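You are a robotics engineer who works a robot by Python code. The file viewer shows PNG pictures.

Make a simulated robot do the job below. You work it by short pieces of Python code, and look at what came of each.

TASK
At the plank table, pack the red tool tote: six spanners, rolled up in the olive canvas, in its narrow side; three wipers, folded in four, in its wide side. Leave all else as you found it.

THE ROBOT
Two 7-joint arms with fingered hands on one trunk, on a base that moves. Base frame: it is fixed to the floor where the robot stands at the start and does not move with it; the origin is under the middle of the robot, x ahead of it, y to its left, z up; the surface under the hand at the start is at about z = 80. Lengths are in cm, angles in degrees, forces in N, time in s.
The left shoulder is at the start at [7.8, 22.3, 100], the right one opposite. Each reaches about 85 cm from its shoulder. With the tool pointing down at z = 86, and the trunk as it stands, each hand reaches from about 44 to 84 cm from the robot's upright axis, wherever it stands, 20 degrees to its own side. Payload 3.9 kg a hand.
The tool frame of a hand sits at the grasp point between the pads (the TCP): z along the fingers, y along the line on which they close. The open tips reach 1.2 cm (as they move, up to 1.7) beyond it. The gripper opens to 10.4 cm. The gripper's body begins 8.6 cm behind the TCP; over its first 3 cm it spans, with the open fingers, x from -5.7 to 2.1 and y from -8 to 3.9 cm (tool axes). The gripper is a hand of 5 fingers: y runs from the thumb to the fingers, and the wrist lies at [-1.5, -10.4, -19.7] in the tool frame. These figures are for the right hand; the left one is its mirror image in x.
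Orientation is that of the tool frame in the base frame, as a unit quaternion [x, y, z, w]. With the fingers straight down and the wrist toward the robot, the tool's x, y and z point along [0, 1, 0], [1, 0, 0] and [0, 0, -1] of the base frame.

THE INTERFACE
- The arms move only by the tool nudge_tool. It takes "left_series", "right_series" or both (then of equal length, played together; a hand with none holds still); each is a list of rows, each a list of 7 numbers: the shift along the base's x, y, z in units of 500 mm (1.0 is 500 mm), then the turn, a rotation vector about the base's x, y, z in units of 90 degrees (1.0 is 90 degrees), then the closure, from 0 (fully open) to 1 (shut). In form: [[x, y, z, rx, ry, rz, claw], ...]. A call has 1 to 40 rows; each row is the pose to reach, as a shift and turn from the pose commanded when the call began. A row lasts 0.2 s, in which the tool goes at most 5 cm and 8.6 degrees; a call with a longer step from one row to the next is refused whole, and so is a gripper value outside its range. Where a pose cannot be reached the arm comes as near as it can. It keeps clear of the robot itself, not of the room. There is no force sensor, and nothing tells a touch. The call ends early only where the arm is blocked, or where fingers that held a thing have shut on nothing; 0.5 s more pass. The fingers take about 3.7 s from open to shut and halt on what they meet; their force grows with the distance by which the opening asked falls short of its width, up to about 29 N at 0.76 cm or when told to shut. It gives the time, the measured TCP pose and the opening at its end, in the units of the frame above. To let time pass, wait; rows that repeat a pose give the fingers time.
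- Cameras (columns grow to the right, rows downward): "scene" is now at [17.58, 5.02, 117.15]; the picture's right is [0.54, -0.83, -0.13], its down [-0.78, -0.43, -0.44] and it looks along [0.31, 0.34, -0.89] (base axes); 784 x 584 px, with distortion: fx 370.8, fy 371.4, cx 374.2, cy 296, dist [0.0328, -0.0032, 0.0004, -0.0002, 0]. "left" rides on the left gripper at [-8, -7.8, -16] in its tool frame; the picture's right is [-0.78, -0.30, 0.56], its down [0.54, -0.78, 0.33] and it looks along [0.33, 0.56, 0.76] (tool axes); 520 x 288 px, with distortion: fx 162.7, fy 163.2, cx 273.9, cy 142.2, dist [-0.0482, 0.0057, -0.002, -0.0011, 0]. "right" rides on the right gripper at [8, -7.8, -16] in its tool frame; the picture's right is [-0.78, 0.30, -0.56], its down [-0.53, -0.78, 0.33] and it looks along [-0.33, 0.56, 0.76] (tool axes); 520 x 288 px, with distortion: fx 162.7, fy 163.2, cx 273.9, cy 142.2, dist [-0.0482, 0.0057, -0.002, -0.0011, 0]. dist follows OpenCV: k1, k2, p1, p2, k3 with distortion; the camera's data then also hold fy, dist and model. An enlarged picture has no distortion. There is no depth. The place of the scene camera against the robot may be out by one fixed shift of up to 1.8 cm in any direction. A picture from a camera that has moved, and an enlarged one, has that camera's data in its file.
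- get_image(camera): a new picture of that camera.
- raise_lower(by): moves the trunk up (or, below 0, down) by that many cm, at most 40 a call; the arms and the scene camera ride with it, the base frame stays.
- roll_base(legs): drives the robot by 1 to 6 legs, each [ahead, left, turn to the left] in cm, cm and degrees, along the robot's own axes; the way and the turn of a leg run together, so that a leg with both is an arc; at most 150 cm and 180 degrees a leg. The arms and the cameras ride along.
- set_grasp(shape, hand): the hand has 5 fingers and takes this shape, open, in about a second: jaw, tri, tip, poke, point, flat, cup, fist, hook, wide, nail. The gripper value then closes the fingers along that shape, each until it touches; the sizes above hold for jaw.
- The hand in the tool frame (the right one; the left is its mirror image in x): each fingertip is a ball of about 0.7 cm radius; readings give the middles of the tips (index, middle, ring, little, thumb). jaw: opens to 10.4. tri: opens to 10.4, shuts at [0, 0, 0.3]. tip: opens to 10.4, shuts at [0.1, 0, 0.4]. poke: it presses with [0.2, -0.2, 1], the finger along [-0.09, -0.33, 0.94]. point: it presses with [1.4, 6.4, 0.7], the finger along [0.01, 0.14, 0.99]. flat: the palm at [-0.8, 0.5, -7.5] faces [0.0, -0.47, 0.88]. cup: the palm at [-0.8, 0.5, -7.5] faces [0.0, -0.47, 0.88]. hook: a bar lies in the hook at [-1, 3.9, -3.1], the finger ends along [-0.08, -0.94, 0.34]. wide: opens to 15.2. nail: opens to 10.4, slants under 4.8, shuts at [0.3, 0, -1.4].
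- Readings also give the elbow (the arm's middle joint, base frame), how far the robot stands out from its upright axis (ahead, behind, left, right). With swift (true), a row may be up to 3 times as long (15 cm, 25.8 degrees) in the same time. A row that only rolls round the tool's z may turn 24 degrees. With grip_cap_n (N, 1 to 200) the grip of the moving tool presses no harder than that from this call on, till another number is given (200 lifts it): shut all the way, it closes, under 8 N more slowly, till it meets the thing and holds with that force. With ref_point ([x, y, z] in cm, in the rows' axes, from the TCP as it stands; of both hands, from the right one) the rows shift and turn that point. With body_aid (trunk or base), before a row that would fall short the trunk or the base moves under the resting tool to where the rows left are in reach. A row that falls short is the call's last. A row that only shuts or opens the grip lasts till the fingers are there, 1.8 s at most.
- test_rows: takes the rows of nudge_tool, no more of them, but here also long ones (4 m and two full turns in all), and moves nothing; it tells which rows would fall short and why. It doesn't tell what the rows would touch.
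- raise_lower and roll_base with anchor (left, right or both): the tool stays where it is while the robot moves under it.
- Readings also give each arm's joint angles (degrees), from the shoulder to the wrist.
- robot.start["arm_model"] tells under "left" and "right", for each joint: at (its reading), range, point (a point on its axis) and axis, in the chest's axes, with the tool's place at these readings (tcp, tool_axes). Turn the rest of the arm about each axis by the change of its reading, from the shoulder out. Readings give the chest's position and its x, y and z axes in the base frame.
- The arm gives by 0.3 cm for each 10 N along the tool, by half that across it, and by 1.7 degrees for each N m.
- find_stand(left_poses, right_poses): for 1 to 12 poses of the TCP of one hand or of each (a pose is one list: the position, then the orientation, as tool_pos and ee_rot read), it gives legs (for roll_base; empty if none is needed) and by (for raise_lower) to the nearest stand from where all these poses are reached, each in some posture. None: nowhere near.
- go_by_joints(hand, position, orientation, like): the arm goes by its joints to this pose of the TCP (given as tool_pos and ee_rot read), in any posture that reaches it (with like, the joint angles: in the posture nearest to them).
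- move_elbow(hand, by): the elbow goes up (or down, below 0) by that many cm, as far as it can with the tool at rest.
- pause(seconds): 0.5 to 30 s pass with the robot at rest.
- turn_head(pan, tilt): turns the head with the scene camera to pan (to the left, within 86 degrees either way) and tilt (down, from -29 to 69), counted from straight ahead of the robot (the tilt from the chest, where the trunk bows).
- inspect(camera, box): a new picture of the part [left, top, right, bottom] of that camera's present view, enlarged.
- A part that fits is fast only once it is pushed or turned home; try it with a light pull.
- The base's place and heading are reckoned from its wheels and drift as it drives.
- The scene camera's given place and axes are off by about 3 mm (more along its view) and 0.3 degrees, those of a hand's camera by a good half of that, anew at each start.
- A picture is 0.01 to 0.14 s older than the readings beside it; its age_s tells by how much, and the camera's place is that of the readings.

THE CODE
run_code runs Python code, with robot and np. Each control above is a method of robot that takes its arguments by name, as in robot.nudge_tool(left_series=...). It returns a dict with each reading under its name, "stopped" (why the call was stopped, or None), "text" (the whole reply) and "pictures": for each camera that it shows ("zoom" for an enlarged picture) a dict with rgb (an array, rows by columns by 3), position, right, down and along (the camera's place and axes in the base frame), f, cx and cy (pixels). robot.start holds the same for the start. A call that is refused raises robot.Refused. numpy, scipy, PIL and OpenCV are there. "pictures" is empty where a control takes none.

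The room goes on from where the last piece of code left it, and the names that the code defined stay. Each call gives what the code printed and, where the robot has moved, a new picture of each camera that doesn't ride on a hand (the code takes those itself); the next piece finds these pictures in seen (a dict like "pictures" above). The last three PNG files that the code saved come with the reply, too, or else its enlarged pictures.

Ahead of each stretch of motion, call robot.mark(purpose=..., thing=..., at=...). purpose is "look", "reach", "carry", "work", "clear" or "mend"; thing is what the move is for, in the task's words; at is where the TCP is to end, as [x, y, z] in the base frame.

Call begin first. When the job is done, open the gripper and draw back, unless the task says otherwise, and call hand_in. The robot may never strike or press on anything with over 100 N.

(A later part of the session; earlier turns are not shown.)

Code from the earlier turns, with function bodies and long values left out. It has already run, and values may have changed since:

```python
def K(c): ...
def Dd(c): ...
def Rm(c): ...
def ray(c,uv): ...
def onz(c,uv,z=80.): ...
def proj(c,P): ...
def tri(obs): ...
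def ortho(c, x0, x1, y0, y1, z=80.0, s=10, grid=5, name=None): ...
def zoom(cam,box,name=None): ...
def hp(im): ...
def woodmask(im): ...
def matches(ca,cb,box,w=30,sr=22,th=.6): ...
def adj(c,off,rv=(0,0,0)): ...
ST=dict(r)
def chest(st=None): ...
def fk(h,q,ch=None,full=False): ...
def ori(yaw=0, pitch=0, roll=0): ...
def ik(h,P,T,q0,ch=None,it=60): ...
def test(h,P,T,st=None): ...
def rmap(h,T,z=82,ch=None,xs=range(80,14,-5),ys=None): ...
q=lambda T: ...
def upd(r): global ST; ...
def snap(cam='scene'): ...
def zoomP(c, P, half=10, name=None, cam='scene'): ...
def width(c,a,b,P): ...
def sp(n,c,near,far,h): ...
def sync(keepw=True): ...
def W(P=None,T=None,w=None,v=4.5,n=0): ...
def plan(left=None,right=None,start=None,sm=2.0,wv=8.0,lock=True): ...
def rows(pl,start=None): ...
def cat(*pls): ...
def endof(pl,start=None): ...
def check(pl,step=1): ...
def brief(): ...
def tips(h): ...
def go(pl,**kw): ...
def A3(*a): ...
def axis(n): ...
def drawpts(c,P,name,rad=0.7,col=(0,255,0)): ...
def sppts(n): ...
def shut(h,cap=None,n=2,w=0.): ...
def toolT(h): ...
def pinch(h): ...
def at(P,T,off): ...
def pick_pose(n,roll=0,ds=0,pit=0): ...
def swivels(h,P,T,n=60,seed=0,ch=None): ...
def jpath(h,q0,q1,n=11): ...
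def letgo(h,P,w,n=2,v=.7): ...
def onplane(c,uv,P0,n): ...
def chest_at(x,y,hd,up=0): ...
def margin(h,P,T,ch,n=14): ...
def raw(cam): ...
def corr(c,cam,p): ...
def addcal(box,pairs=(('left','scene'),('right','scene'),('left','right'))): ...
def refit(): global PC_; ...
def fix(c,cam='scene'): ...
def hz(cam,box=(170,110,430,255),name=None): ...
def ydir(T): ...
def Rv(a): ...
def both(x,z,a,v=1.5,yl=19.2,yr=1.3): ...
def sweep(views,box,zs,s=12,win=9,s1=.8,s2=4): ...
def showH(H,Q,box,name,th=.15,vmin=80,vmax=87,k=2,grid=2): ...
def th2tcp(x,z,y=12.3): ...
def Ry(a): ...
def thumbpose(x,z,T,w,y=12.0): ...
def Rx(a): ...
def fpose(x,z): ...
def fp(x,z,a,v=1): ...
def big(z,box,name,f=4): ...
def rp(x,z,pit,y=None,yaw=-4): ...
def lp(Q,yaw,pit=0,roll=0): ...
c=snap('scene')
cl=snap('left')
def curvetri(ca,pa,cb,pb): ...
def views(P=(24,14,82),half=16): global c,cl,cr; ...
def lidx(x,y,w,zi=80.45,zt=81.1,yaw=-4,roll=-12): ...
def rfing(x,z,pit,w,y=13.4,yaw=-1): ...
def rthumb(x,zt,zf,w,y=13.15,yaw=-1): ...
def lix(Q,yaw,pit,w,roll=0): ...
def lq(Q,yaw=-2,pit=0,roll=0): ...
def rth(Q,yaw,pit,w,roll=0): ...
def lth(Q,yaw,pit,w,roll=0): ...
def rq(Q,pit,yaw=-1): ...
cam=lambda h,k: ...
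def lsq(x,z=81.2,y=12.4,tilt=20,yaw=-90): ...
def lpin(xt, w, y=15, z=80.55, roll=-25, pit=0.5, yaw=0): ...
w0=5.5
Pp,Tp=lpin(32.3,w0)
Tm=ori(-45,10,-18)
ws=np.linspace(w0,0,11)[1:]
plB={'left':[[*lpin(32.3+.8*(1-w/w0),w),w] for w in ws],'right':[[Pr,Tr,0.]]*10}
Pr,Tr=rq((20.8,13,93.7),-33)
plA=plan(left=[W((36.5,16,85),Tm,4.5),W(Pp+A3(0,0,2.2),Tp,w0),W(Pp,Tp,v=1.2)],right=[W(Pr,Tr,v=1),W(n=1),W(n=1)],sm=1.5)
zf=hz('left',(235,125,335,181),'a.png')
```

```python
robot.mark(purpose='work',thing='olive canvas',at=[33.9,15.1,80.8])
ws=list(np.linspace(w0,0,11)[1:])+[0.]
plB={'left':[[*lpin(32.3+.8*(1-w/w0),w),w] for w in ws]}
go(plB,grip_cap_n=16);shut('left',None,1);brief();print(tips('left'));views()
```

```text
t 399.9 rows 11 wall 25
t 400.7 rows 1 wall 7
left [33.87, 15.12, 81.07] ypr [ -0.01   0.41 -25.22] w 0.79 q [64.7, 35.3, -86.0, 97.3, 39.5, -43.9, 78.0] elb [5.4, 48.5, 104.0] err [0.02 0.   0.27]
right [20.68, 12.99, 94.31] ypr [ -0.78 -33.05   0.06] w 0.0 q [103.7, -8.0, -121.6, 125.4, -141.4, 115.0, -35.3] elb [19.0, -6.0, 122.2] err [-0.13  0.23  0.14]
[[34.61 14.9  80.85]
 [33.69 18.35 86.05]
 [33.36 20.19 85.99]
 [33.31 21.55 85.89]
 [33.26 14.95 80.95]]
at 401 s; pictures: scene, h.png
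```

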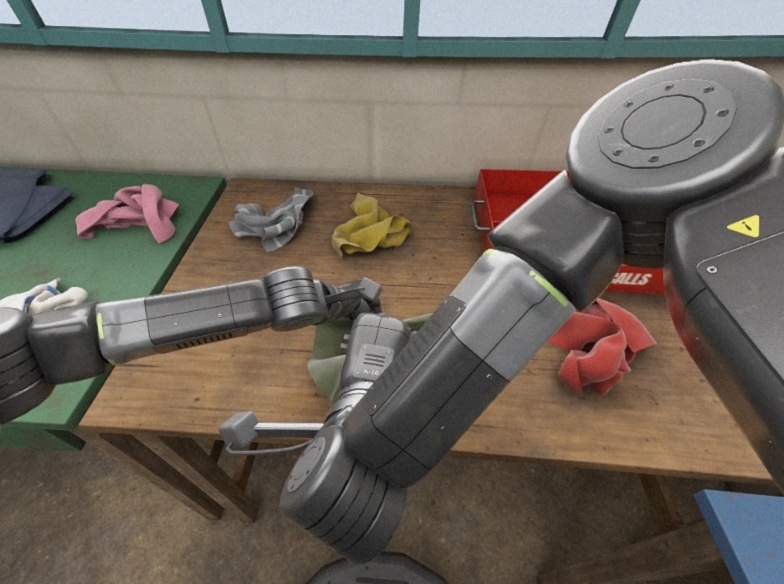

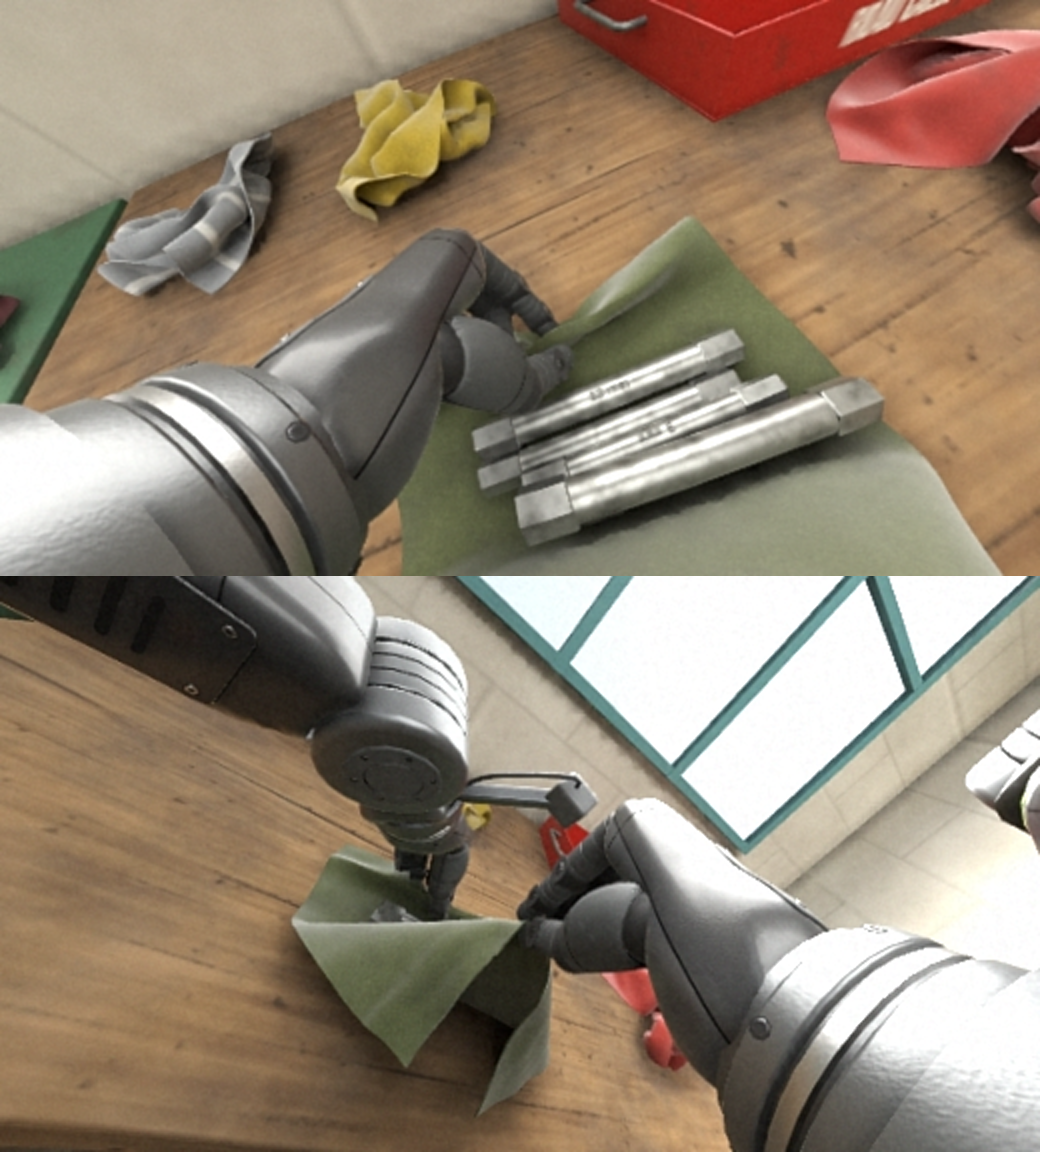

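```python
zf=hz('left',(235,110,365,200),'a.png');big(zf,(0,0,520,289),'a.png',2)
zg=hz('right',(150,125,270,195),'b.png');big(zg,(0,0,520,289),'b.png',2)
zs=zoomP(c,(35,14,81),14,'z.png')
```

```text
at 401 s; pictures: a.png, b.png, z.png
```

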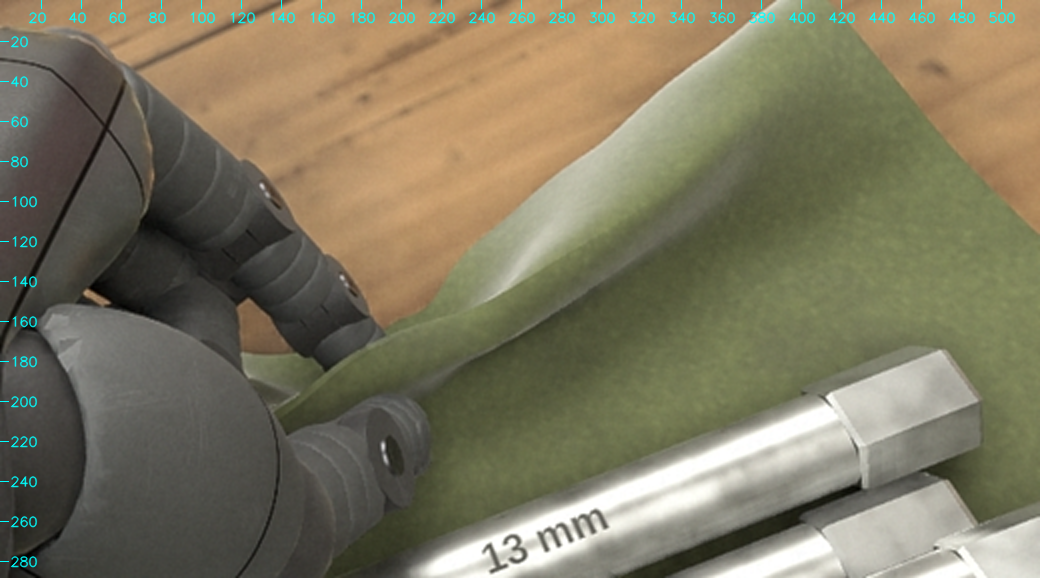

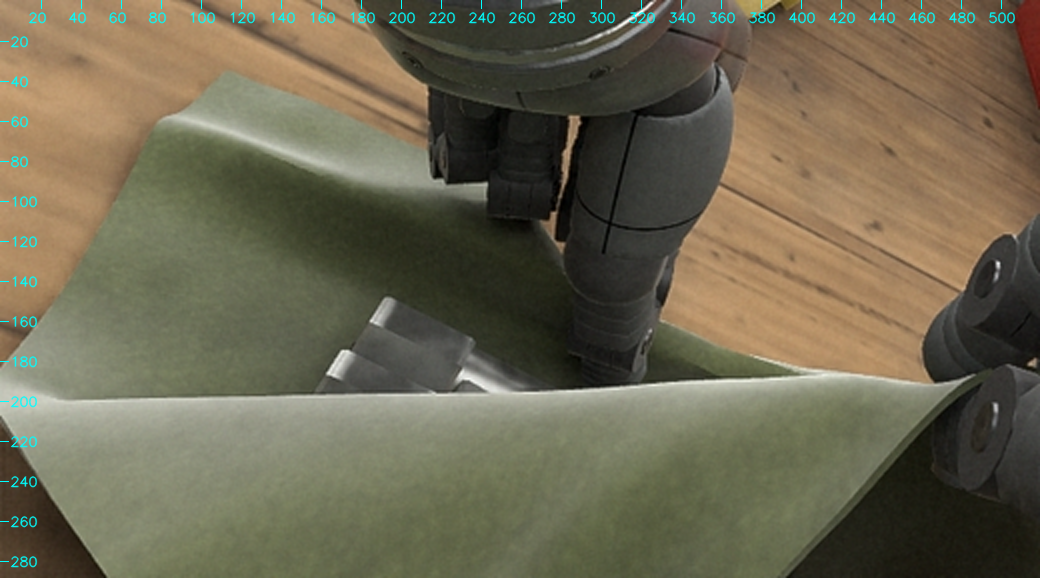

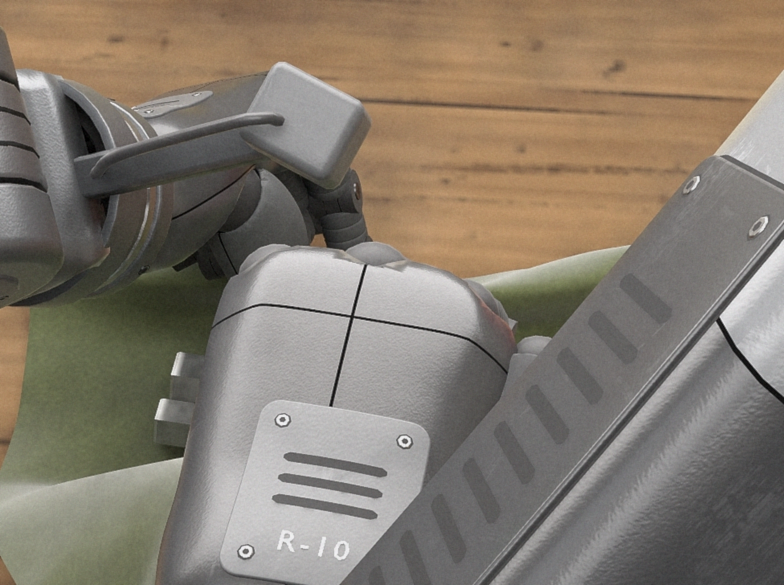

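```python
L=lambda x,z,p,y=14.9,r=-25:lq((x,y,z),0,p,r)
pl=plan(left=[W(*L(33.3,82.6,4),v=1.),W(*L(31.6,84.6,12),v=1.),W(*L(29.4,85.7,20),v=1.)],right=[W(n=1),W(n=1),W(*rq((21.3,13,93.8),-33),v=1)],sm=1.5)
check(pl)
robot.mark(purpose='work',thing='olive canvas',at=[29.5,15,86])
go(pl);brief();views()
zf=hz('left',(225,115,405,215),'a.png');big(zf,(0,0,520,289),'a.png',2)
```

```text
rows 9 step 1 | every row is in reach
t 402.9 rows 9 wall 22
left [29.51, 15.03, 86.05] ypr [ -0.06  20.1  -25.15] w 0.42 q [74.7, 35.3, -85.8, 98.7, 69.5, -58.9, 70.4] elb [7.2, 48.7, 108.5] err [ 0.01 -0.01  0.07]
right [21.17, 12.95, 94.35] ypr [ -0.78 -33.05   0.06] w 0.0 q [102.8, -6.7, -121.1, 125.2, -143.0, 115.1, -37.1] elb [19.3, -6.6, 121.7] err [-0.14  0.19  0.08]
at 403 s; pictures: scene, h.png, a.png
```

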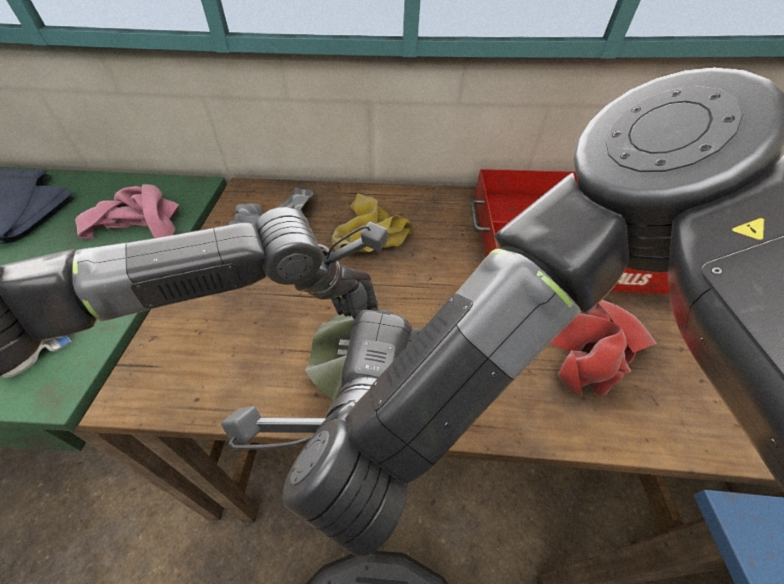

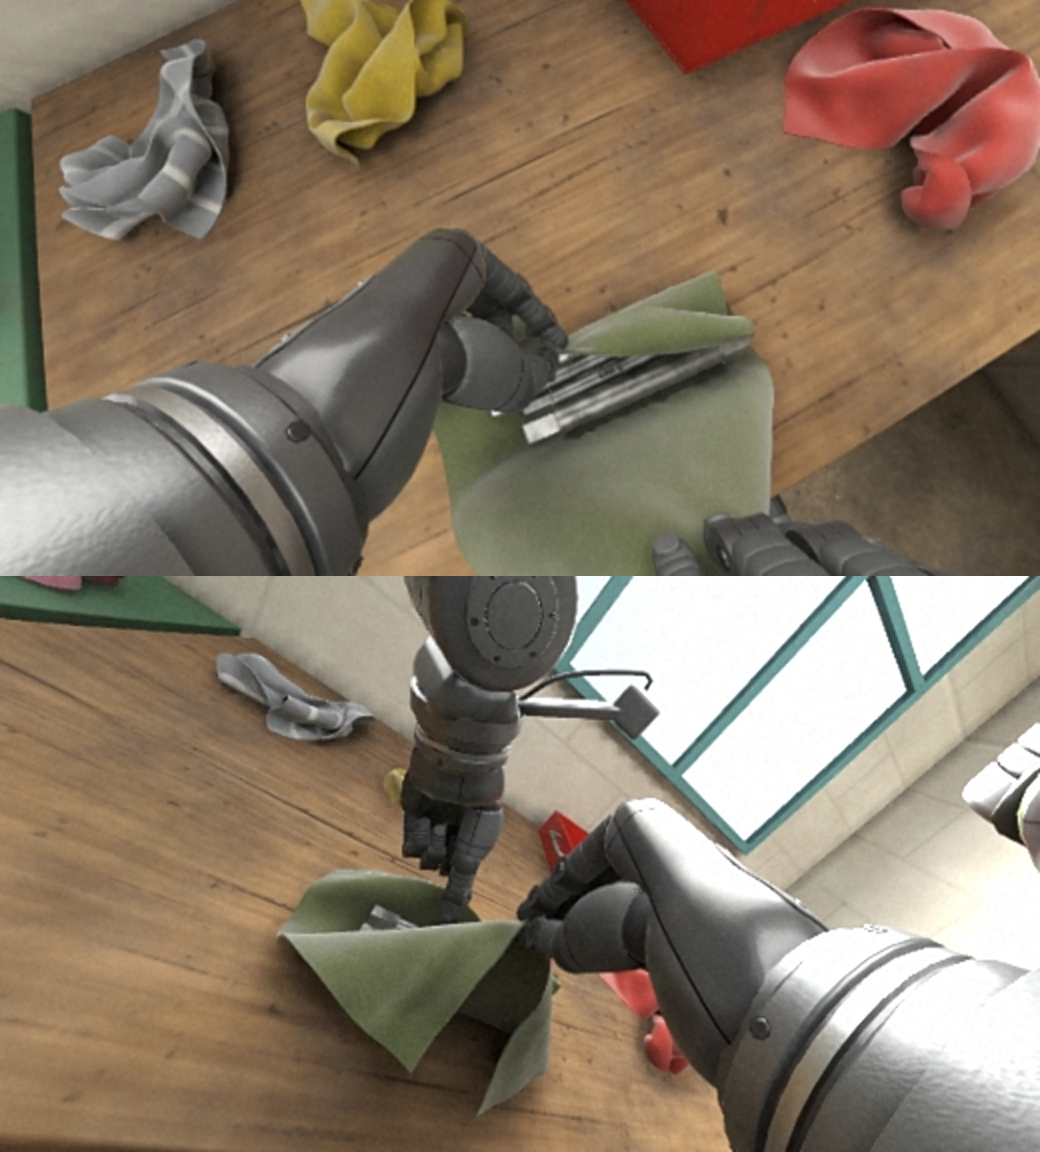

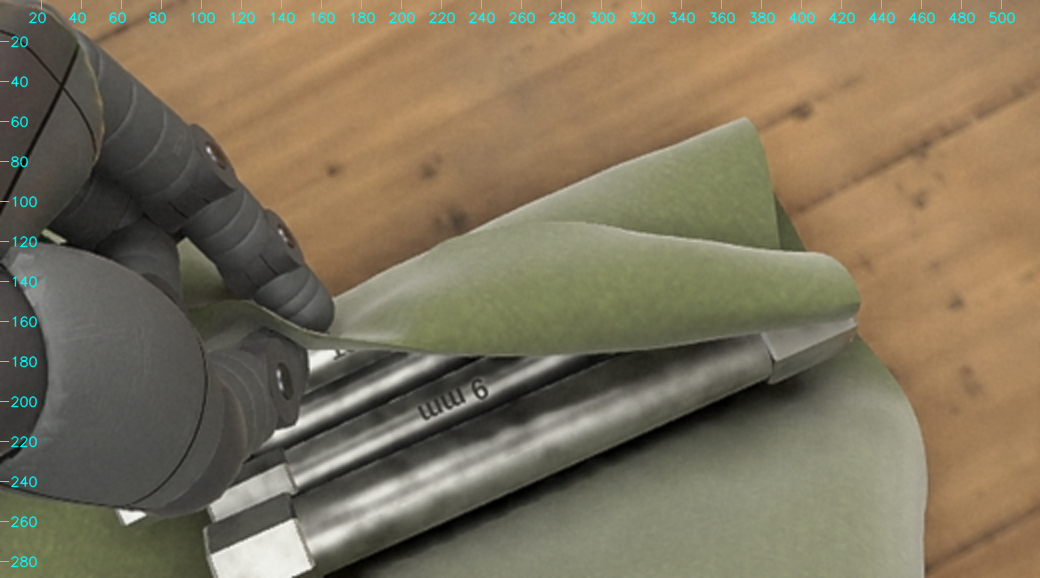

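```python
zf=hz('left',(240,148,320,193),'a.png');big(zf,(0,0,520,289),'a.png',2)
zg=hz('right',(150,130,260,191),'b.png');big(zg,(0,0,520,289),'b.png',2)
zs=zoomP(c,(31,19,83),9,'z.png')
print(tips('left'),proj(zf,tips('left')[0]),proj(zf,tips('left')[4]),ST['left_fingertips'])
```

```text
[[29.89 14.73 85.72]
 [31.02 18.25 90.8 ]
 [30.69 20.09 90.86]
 [30.61 21.45 90.79]
 [29.1  15.67 85.89]] [250.26 129.42] [217.01 186.5 ] [[-0.2, 0.47, 0.29], [0.8, -0.22, -5.88], [2.49, -0.55, -6.61], [3.76, -0.6, -7.1], [0.7, -0.33, -0.01]]
at 403 s; pictures: a.png, b.png, z.png
```

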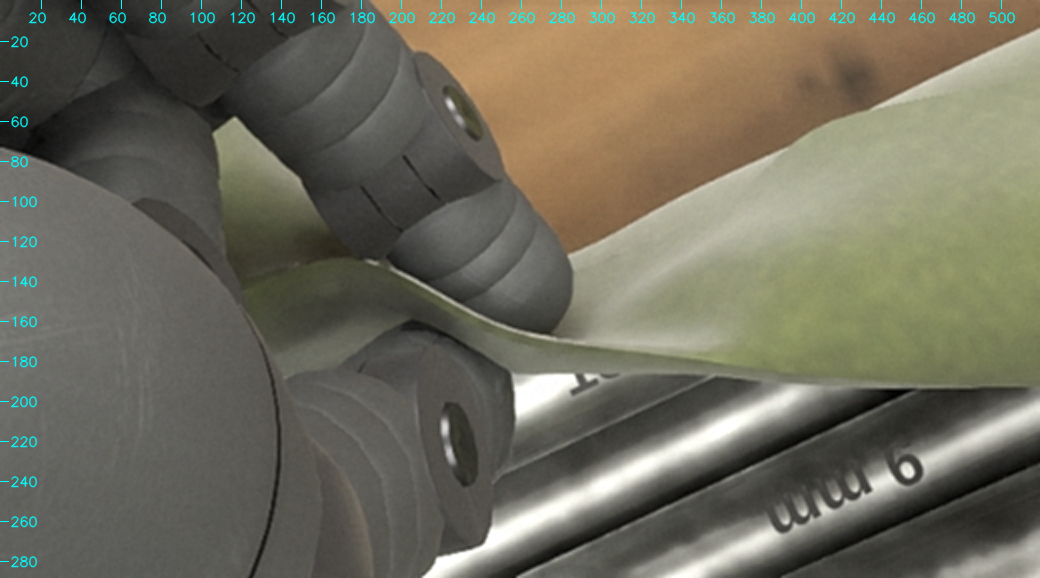

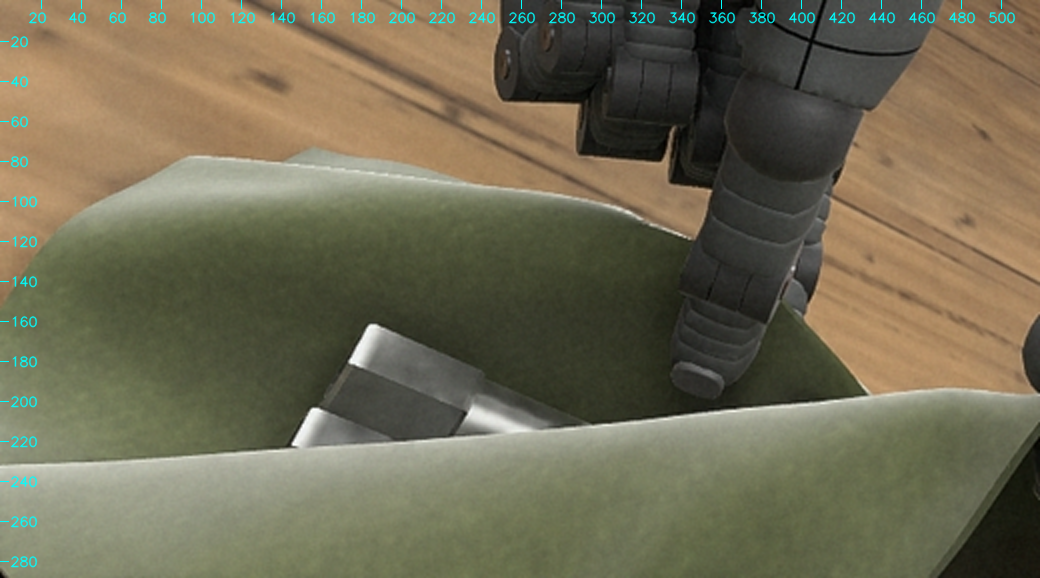

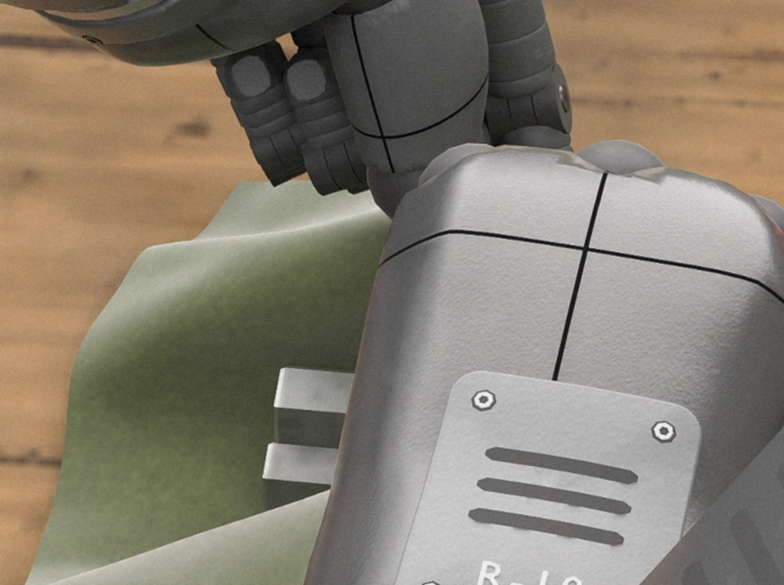

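```python
print('C end',tri([(zs,(281,369)),(zg,(187,162))]))
print('A end',tri([(zs,(268,443)),(zg,(157,204))]))
print('left ridge',tri([(zs,(147,248)),(zg,(95,78))]))
print('left corner',tri([(zs,(240,182)),(zg,(157,74))]))
print('top edge');curvetri(zg,[(250,95),(310,104),(340,118),(395,152),(420,180)],zf,[(60,150),(120,143),(150,131),(180,129),(210,145),(250,164),(300,172),(360,180),(430,190),(519,192)])
ortho(cl,20,44,-2,28,z=83.5,s=25,grid=2,name='o.png');print(cl['position'])
```

```text
C end (array([28.48, 20.99, 83.1 ]), [0.026467196590759516, 0.026467196590753663])
A end (array([27.21, 21.04, 82.  ]), [0.03376749880311017, 0.033767498803113784])
left ridge (array([32.75, 25.59, 80.94]), [0.011612369802436757, 0.011612369802448735])
left corner (array([35.58, 24.06, 80.33]), [0.03975419619288224, 0.03975419619288571])
top edge
(250, 95) [31.1 19.5 84.7] 1.0
(310, 104) [30.8 18.3 86.2] 0.14
(340, 118) [30.5 17.3 86.5] 0.01
(395, 152) [29.3 15.  87.2] 0.01
(420, 180) [28.6 13.8 87.2] 0.01
[ 28.31  14.61 105.5 ]
at 403 s; pictures: o.png
```

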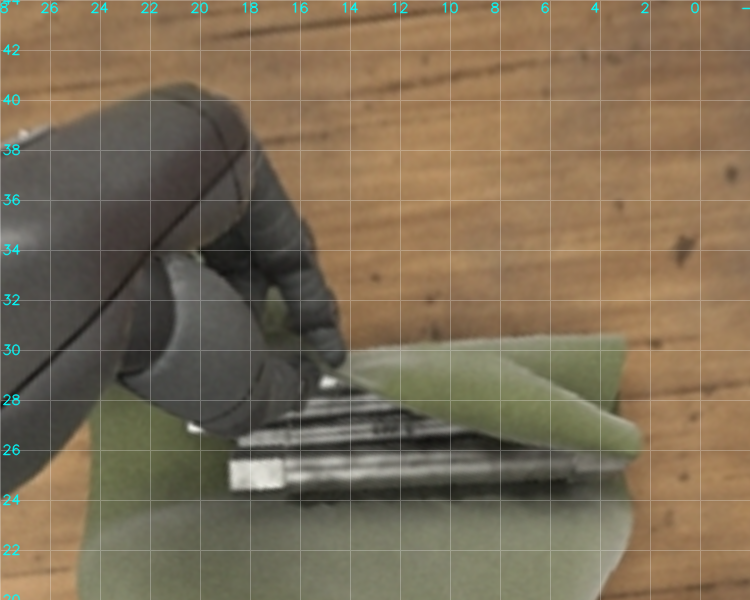

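```python
pl=plan(left=[W(*L(28.2,85.9,32,14.8),v=.7),W(*L(27.2,85.9,44,14.8),v=.7)],right=[W(n=1),W(*rq((20.7,13,93.3),-33),v=1)],sm=1)
check(pl)
robot.mark(purpose='work',thing='olive canvas',at=[27.4,14.8,86.1])
go(pl);brief();views()
zf=hz('left',(225,125,405,225),'a.png');big(zf,(0,0,520,289),'a.png',2)
zg=hz('right',(140,130,270,202),'b.png');big(zg,(0,0,520,289),'b.png',2)
```

```text
rows 5 step 1 | every row is in reach
t 404.5 rows 5 wall 22
left [27.38, 14.93, 86.24] ypr [  0.22  43.73 -24.89] w 0.43 q [75.8, 28.1, -83.8, 82.8, 92.1, -74.7, 61.2] elb [9.7, 45.4, 108.5] err [-0.03 -0.01  0.12]
right [20.56, 12.97, 93.9] ypr [ -0.71 -32.95   0.13] w 0.0 q [103.4, -8.4, -122.1, 125.4, -141.4, 115.2, -34.8] elb [19.0, -5.7, 121.9] err [-0.15  0.21  0.13]
at 405 s; pictures: scene, h.png, a.png, b.png
```

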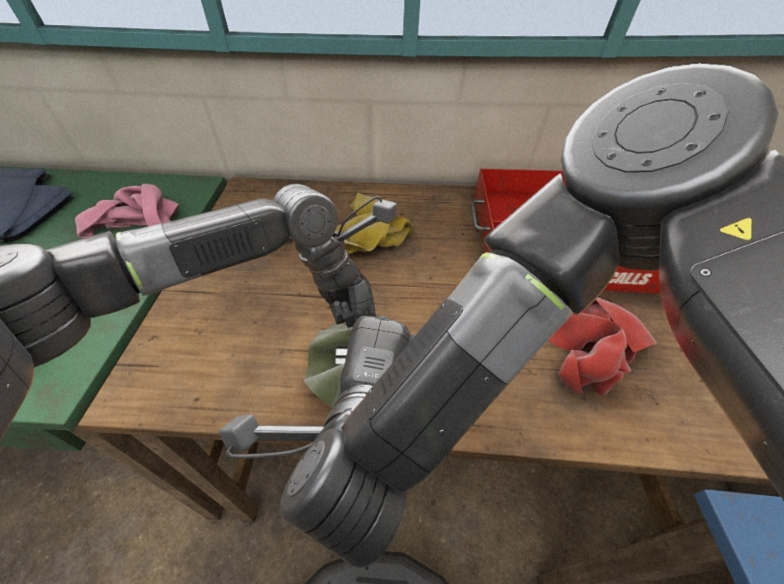

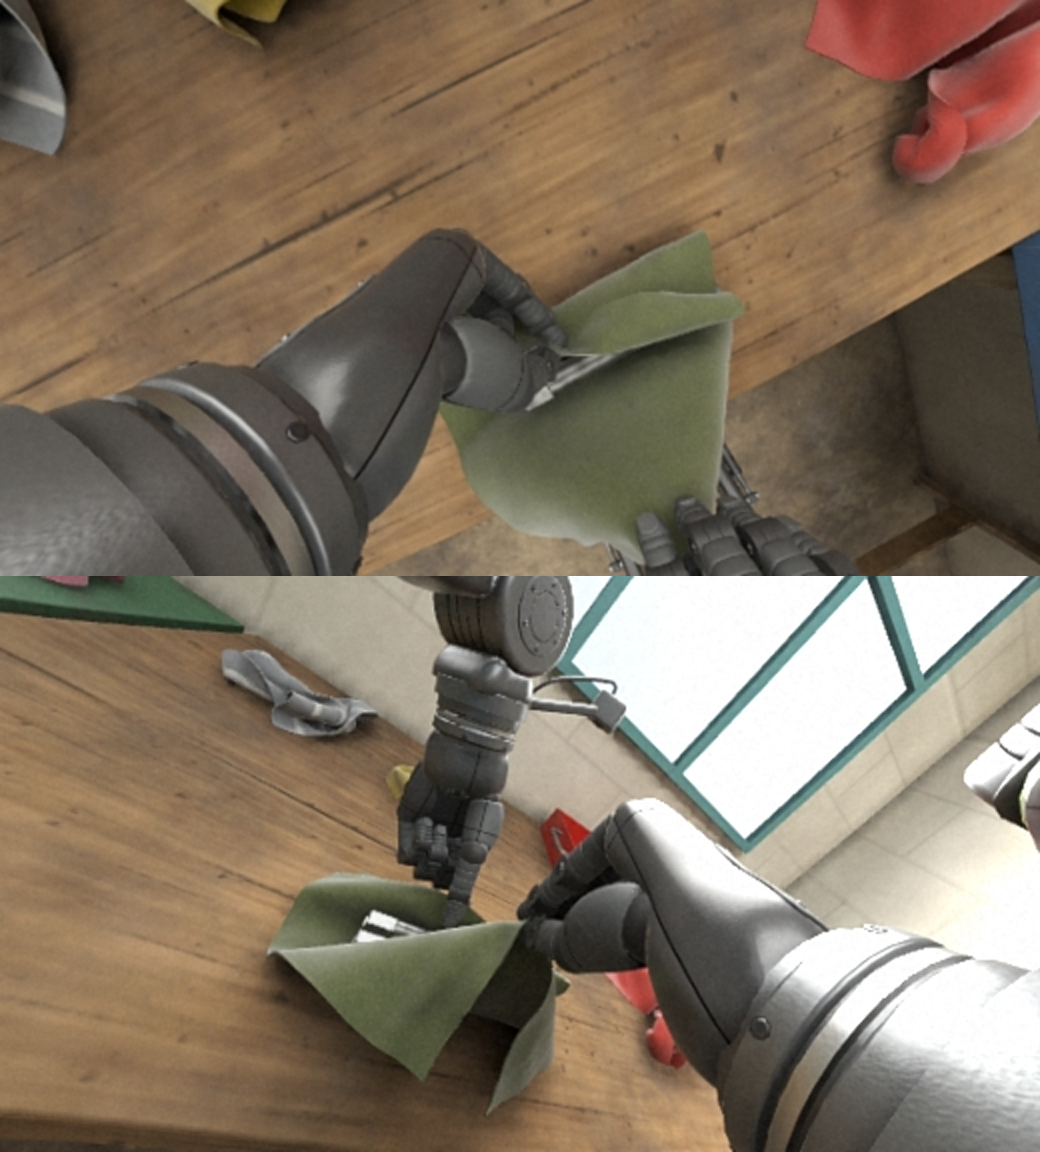

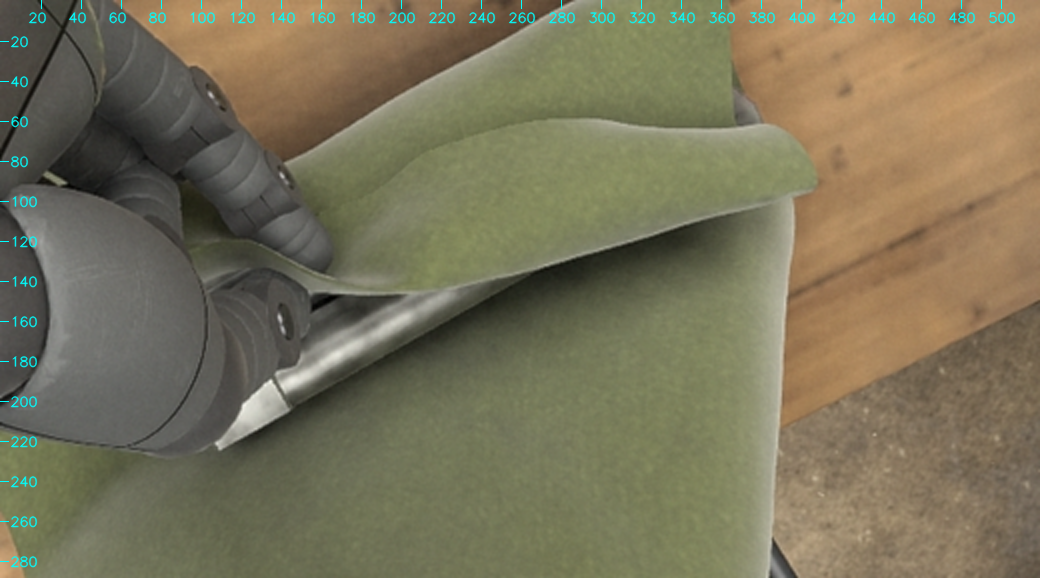

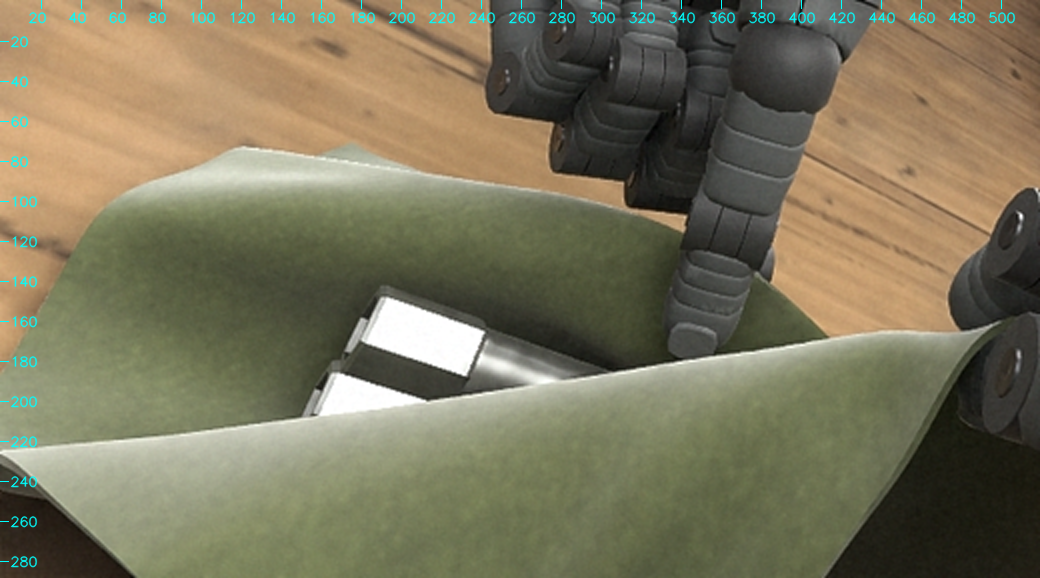

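```python
def gam(z,g=.75):
    z2=dict(z);im=z['rgb'].astype(float)/255;lo,hi=np.percentile(im,[1,99.5]);z2['rgb']=(np.clip((im-lo)/(hi-lo),0,1)**g*255).astype('u1');return z2
za=hz('left',(300,110,400,166),'a.png');big(gam(za,1),(0,0,520,289),'a.png',2)
zb=hz('left',(245,140,335,190),'b.png');big(gam(zb,1),(0,0,520,289),'b.png',2)
zc=hz('right',(240,165,330,250),'d.png');big(gam(zc,.8),(0,0,zc['rgb'].shape[1],zc['rgb'].shape[0]),'d.png',2)
print(cl['position'])
```

```text
[ 34.05  14.49 104.53]
at 405 s; pictures: a.png, b.png, d.png
```

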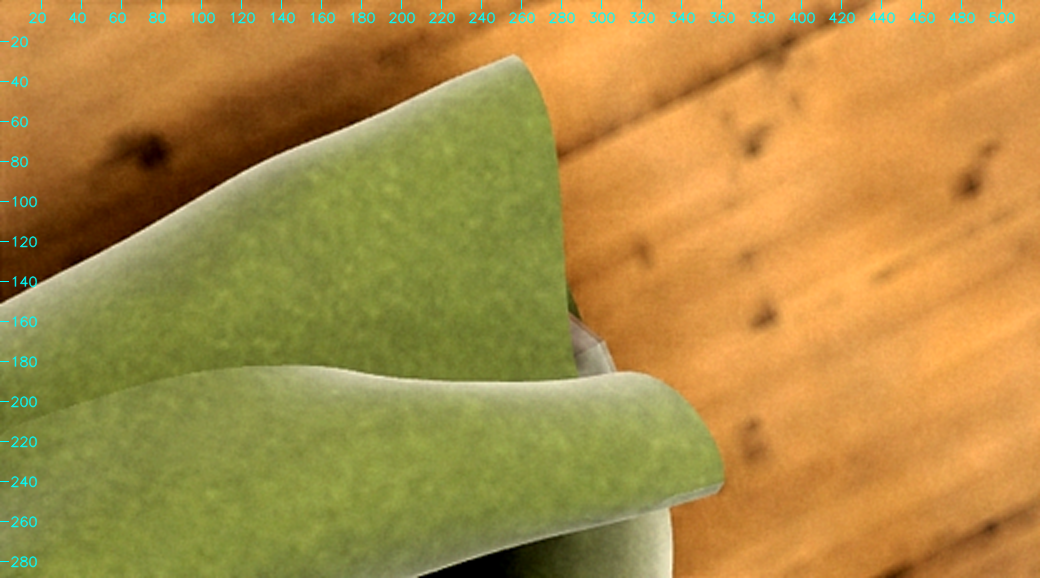

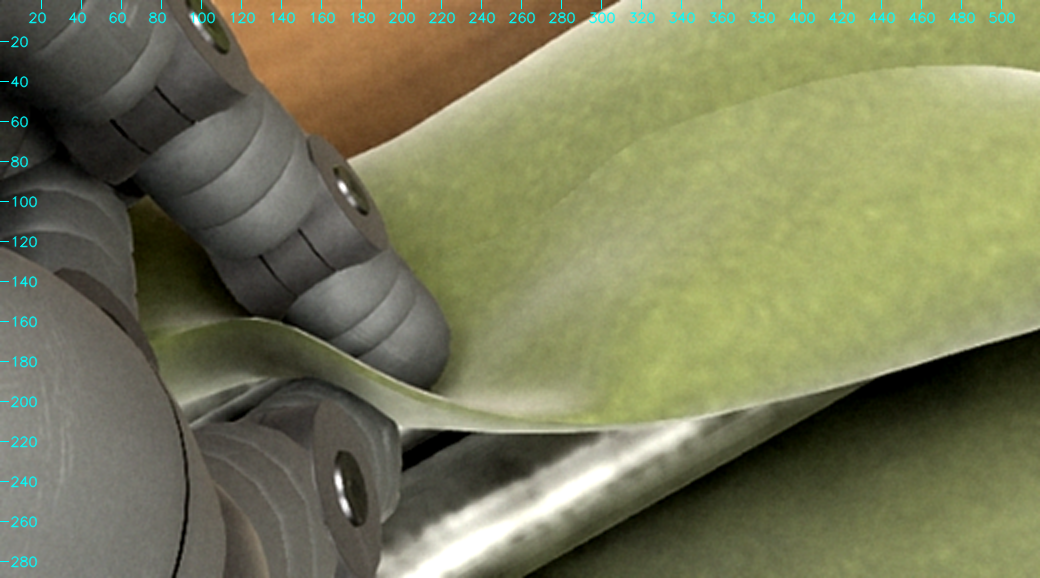

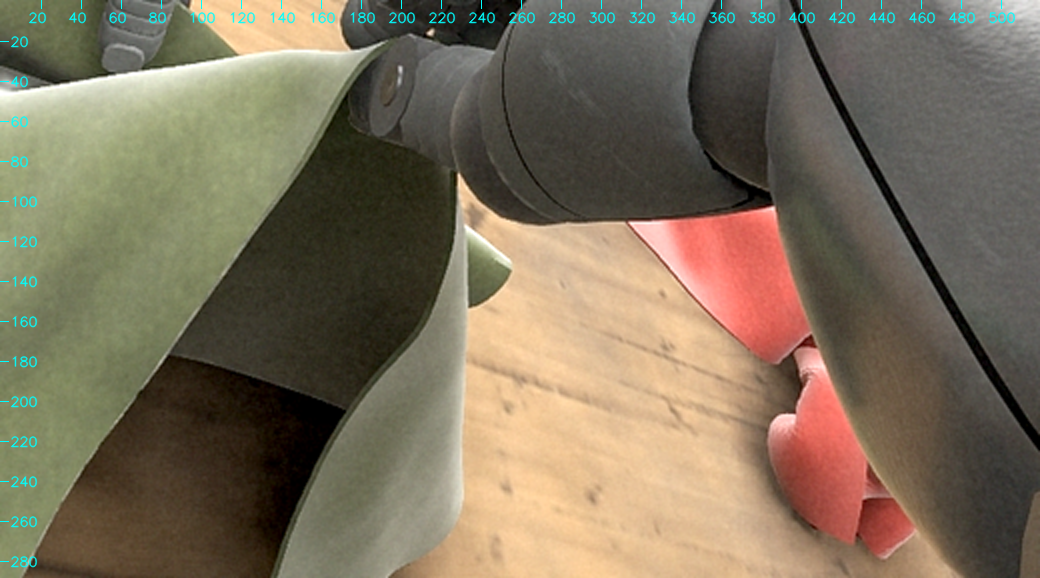

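```python
zs=zoomP(c,(28,21,82),9,'z.png')
print('right tip',tri([(za,(360,240)),(zc,(255,133))]))
for nm,uv in [('apex',(258,27)),('bulge mid',(130,82)),('bulge',(0,151))]:
    print(nm,[onz(za,uv,zz).round(1) for zz in (81,82,83,84)])
print('bulge at pinch',[onz(zb,(175,78),zz).round(1) for zz in (81,82,83,84)])
print('top edge');curvetri(zg,[(300,103),(338,114),(380,139),(410,165)],zb,[(75,166),(100,160),(130,159),(170,178),(210,196),(260,207),(300,211),(400,197),(519,165)])
```

```text
right tip (array([25.19,  3.74, 86.63]), [0.020759577044567976, 0.02075957704455819])
apex [array([29.9,  1.8, 81. ]), array([30. ,  2.3, 82. ]), array([30.2,  2.8, 83. ]), array([30.4,  3.4, 84. ])]
bulge mid [array([29.6,  5.9, 81. ]), array([29.8,  6.3, 82. ]), array([30. ,  6.6, 83. ]), array([30.2,  7. , 84. ])]
bulge [array([29. , 10.2, 81. ]), array([29.2, 10.4, 82. ]), array([29.4, 10.6, 83. ]), array([29.6, 10.8, 84. ])]
bulge at pinch [array([28.2, 14.4, 81. ]), array([28.5, 14.4, 82. ]), array([28.7, 14.4, 83. ]), array([29. , 14.4, 84. ])]
top edge
(300, 103) [28.5 17.7 86. ] 0.74
(338, 114) [28.6 16.8 86.5] 0.0
(380, 139) [27.6 14.9 87.1] 0.0
(410, 165) [26.7 13.4 87.4] 0.0
at 405 s; pictures: z.png
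```

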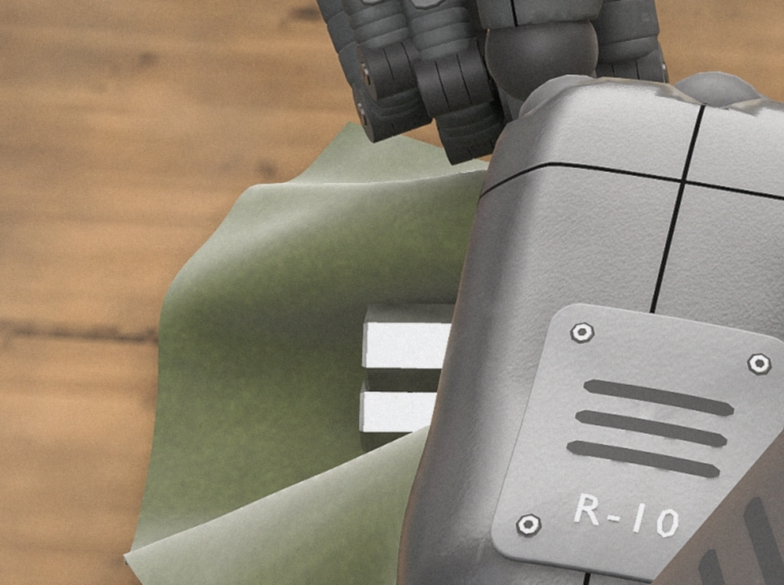

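```python
for nm,a,b in [('C1',(369,306),(192,143)),('C2',(365,323),(193,148)),('C3',(364,366),(177,171)),('A1',(363,392),(166,186)),('A2',(361,432),(155,208))]:
    print(nm,tri([(zs,a),(zg,b)]))
print('corner',tri([(zs,(348,124)),(zg,(175,72))]),tri([(zs,(252,186)),(zg,(121,74))]))
print('E near edge',[onz(zf,(143,204),zz).round(1) for zz in (83,84,85)],[onz(zf,(136,189),zz).round(1) for zz in (83,84,85)],[onz(zf,(108,223),zz).round(1) for zz in (83,84,85)])
print(tips('left'))
ortho(cl,18,36,-2,24,z=84,s=30,grid=2,name='o.png');
```

```text
C1 (array([26.93, 21.16, 83.02]), [0.03821820127509758, 0.03821820127509966])
C2 (array([26.18, 21.02, 83.52]), [0.030459945057836137, 0.030459945057831464])
C3 (array([25.7 , 21.01, 82.53]), [0.008455002418989945, 0.008455002418996247])
A1 (array([25.48, 21.04, 81.81]), [0.006992545152623451, 0.006992545152609037])
A2 (array([24.74, 20.93, 81.31]), [0.01610207827567591, 0.016102078275683242])
corner (array([33.82, 23.74, 80.26]), [0.038375753776458764, 0.03837575377646675]) (array([31.08, 25.34, 80.94]), [0.028585550777916247, 0.02858555077790352])
E near edge [array([22.6, 16.5, 83. ]), array([23.1, 16.4, 84. ]), array([23.6, 16.3, 85. ])] [array([23.5, 16.6, 83. ]), array([24. , 16.5, 84. ]), array([24.5, 16.4, 85. ])] [array([22.2, 18.5, 83. ]), array([22.8, 18.3, 84. ]), array([23.3, 18.1, 85. ])]
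[[27.6  14.63 85.79]
 [30.66 18.14 90.  ]
 [30.38 19.98 90.2 ]
 [30.28 21.34 90.16]
 [26.94 15.57 86.26]]
at 405 s; pictures: o.png
```

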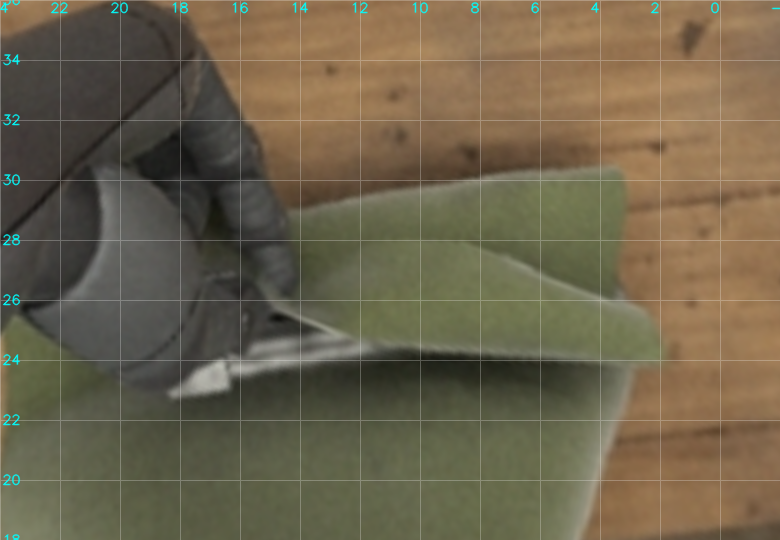

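```python
I=lambda x,z,w,p=46,y=14.4,r=-22:(*lix((x,y,z),0,p,w,r),w)
pl=plan(left=[W(*I(28.0,85.6,1.6,45,r=-25)),W(*I(30.6,85.0,2.8),v=1.5),W(*I(32.3,83.2,3),v=1.5),W(*I(32.3,81.2,3),v=1.5)],sm=1)
check(pl)
robot.mark(purpose='work',thing='olive canvas',at=list(pl['left'][-1][0].round(1)))
go(pl);brief();views();print(tips('left'))
zf=hz('left',(225,115,405,215),'a.png');big(zf,(0,0,520,289),'a.png',2)
zg=hz('right',(140,130,270,202),'b.png');big(zg,(0,0,520,289),'b.png',2)
```

```text
rows 9 step 1 | every row is in reach
t 407.5 rows 9 wall 20
left [30.94, 14.56, 83.1] ypr [  0.03  45.78 -21.93] w 2.91 q [75.3, 19.0, -85.4, 65.0, 93.7, -76.6, 50.8] elb [11.9, 40.7, 107.7] err [-0.04  0.03  0.05]
right [20.58, 12.95, 93.92] ypr [ -0.87 -33.03   0.09] w 0.0 q [103.3, -8.4, -122.1, 125.3, -141.5, 115.2, -34.8] elb [19.0, -5.7, 121.9] err [-0.13  0.19  0.15]
[[32.2  14.38 81.35]
 [33.55 17.15 86.16]
 [33.53 18.92 86.6 ]
 [33.59 20.17 86.76]
 [29.13 14.41 84.54]]
at 408 s; pictures: scene, h.png, a.png, b.png
```

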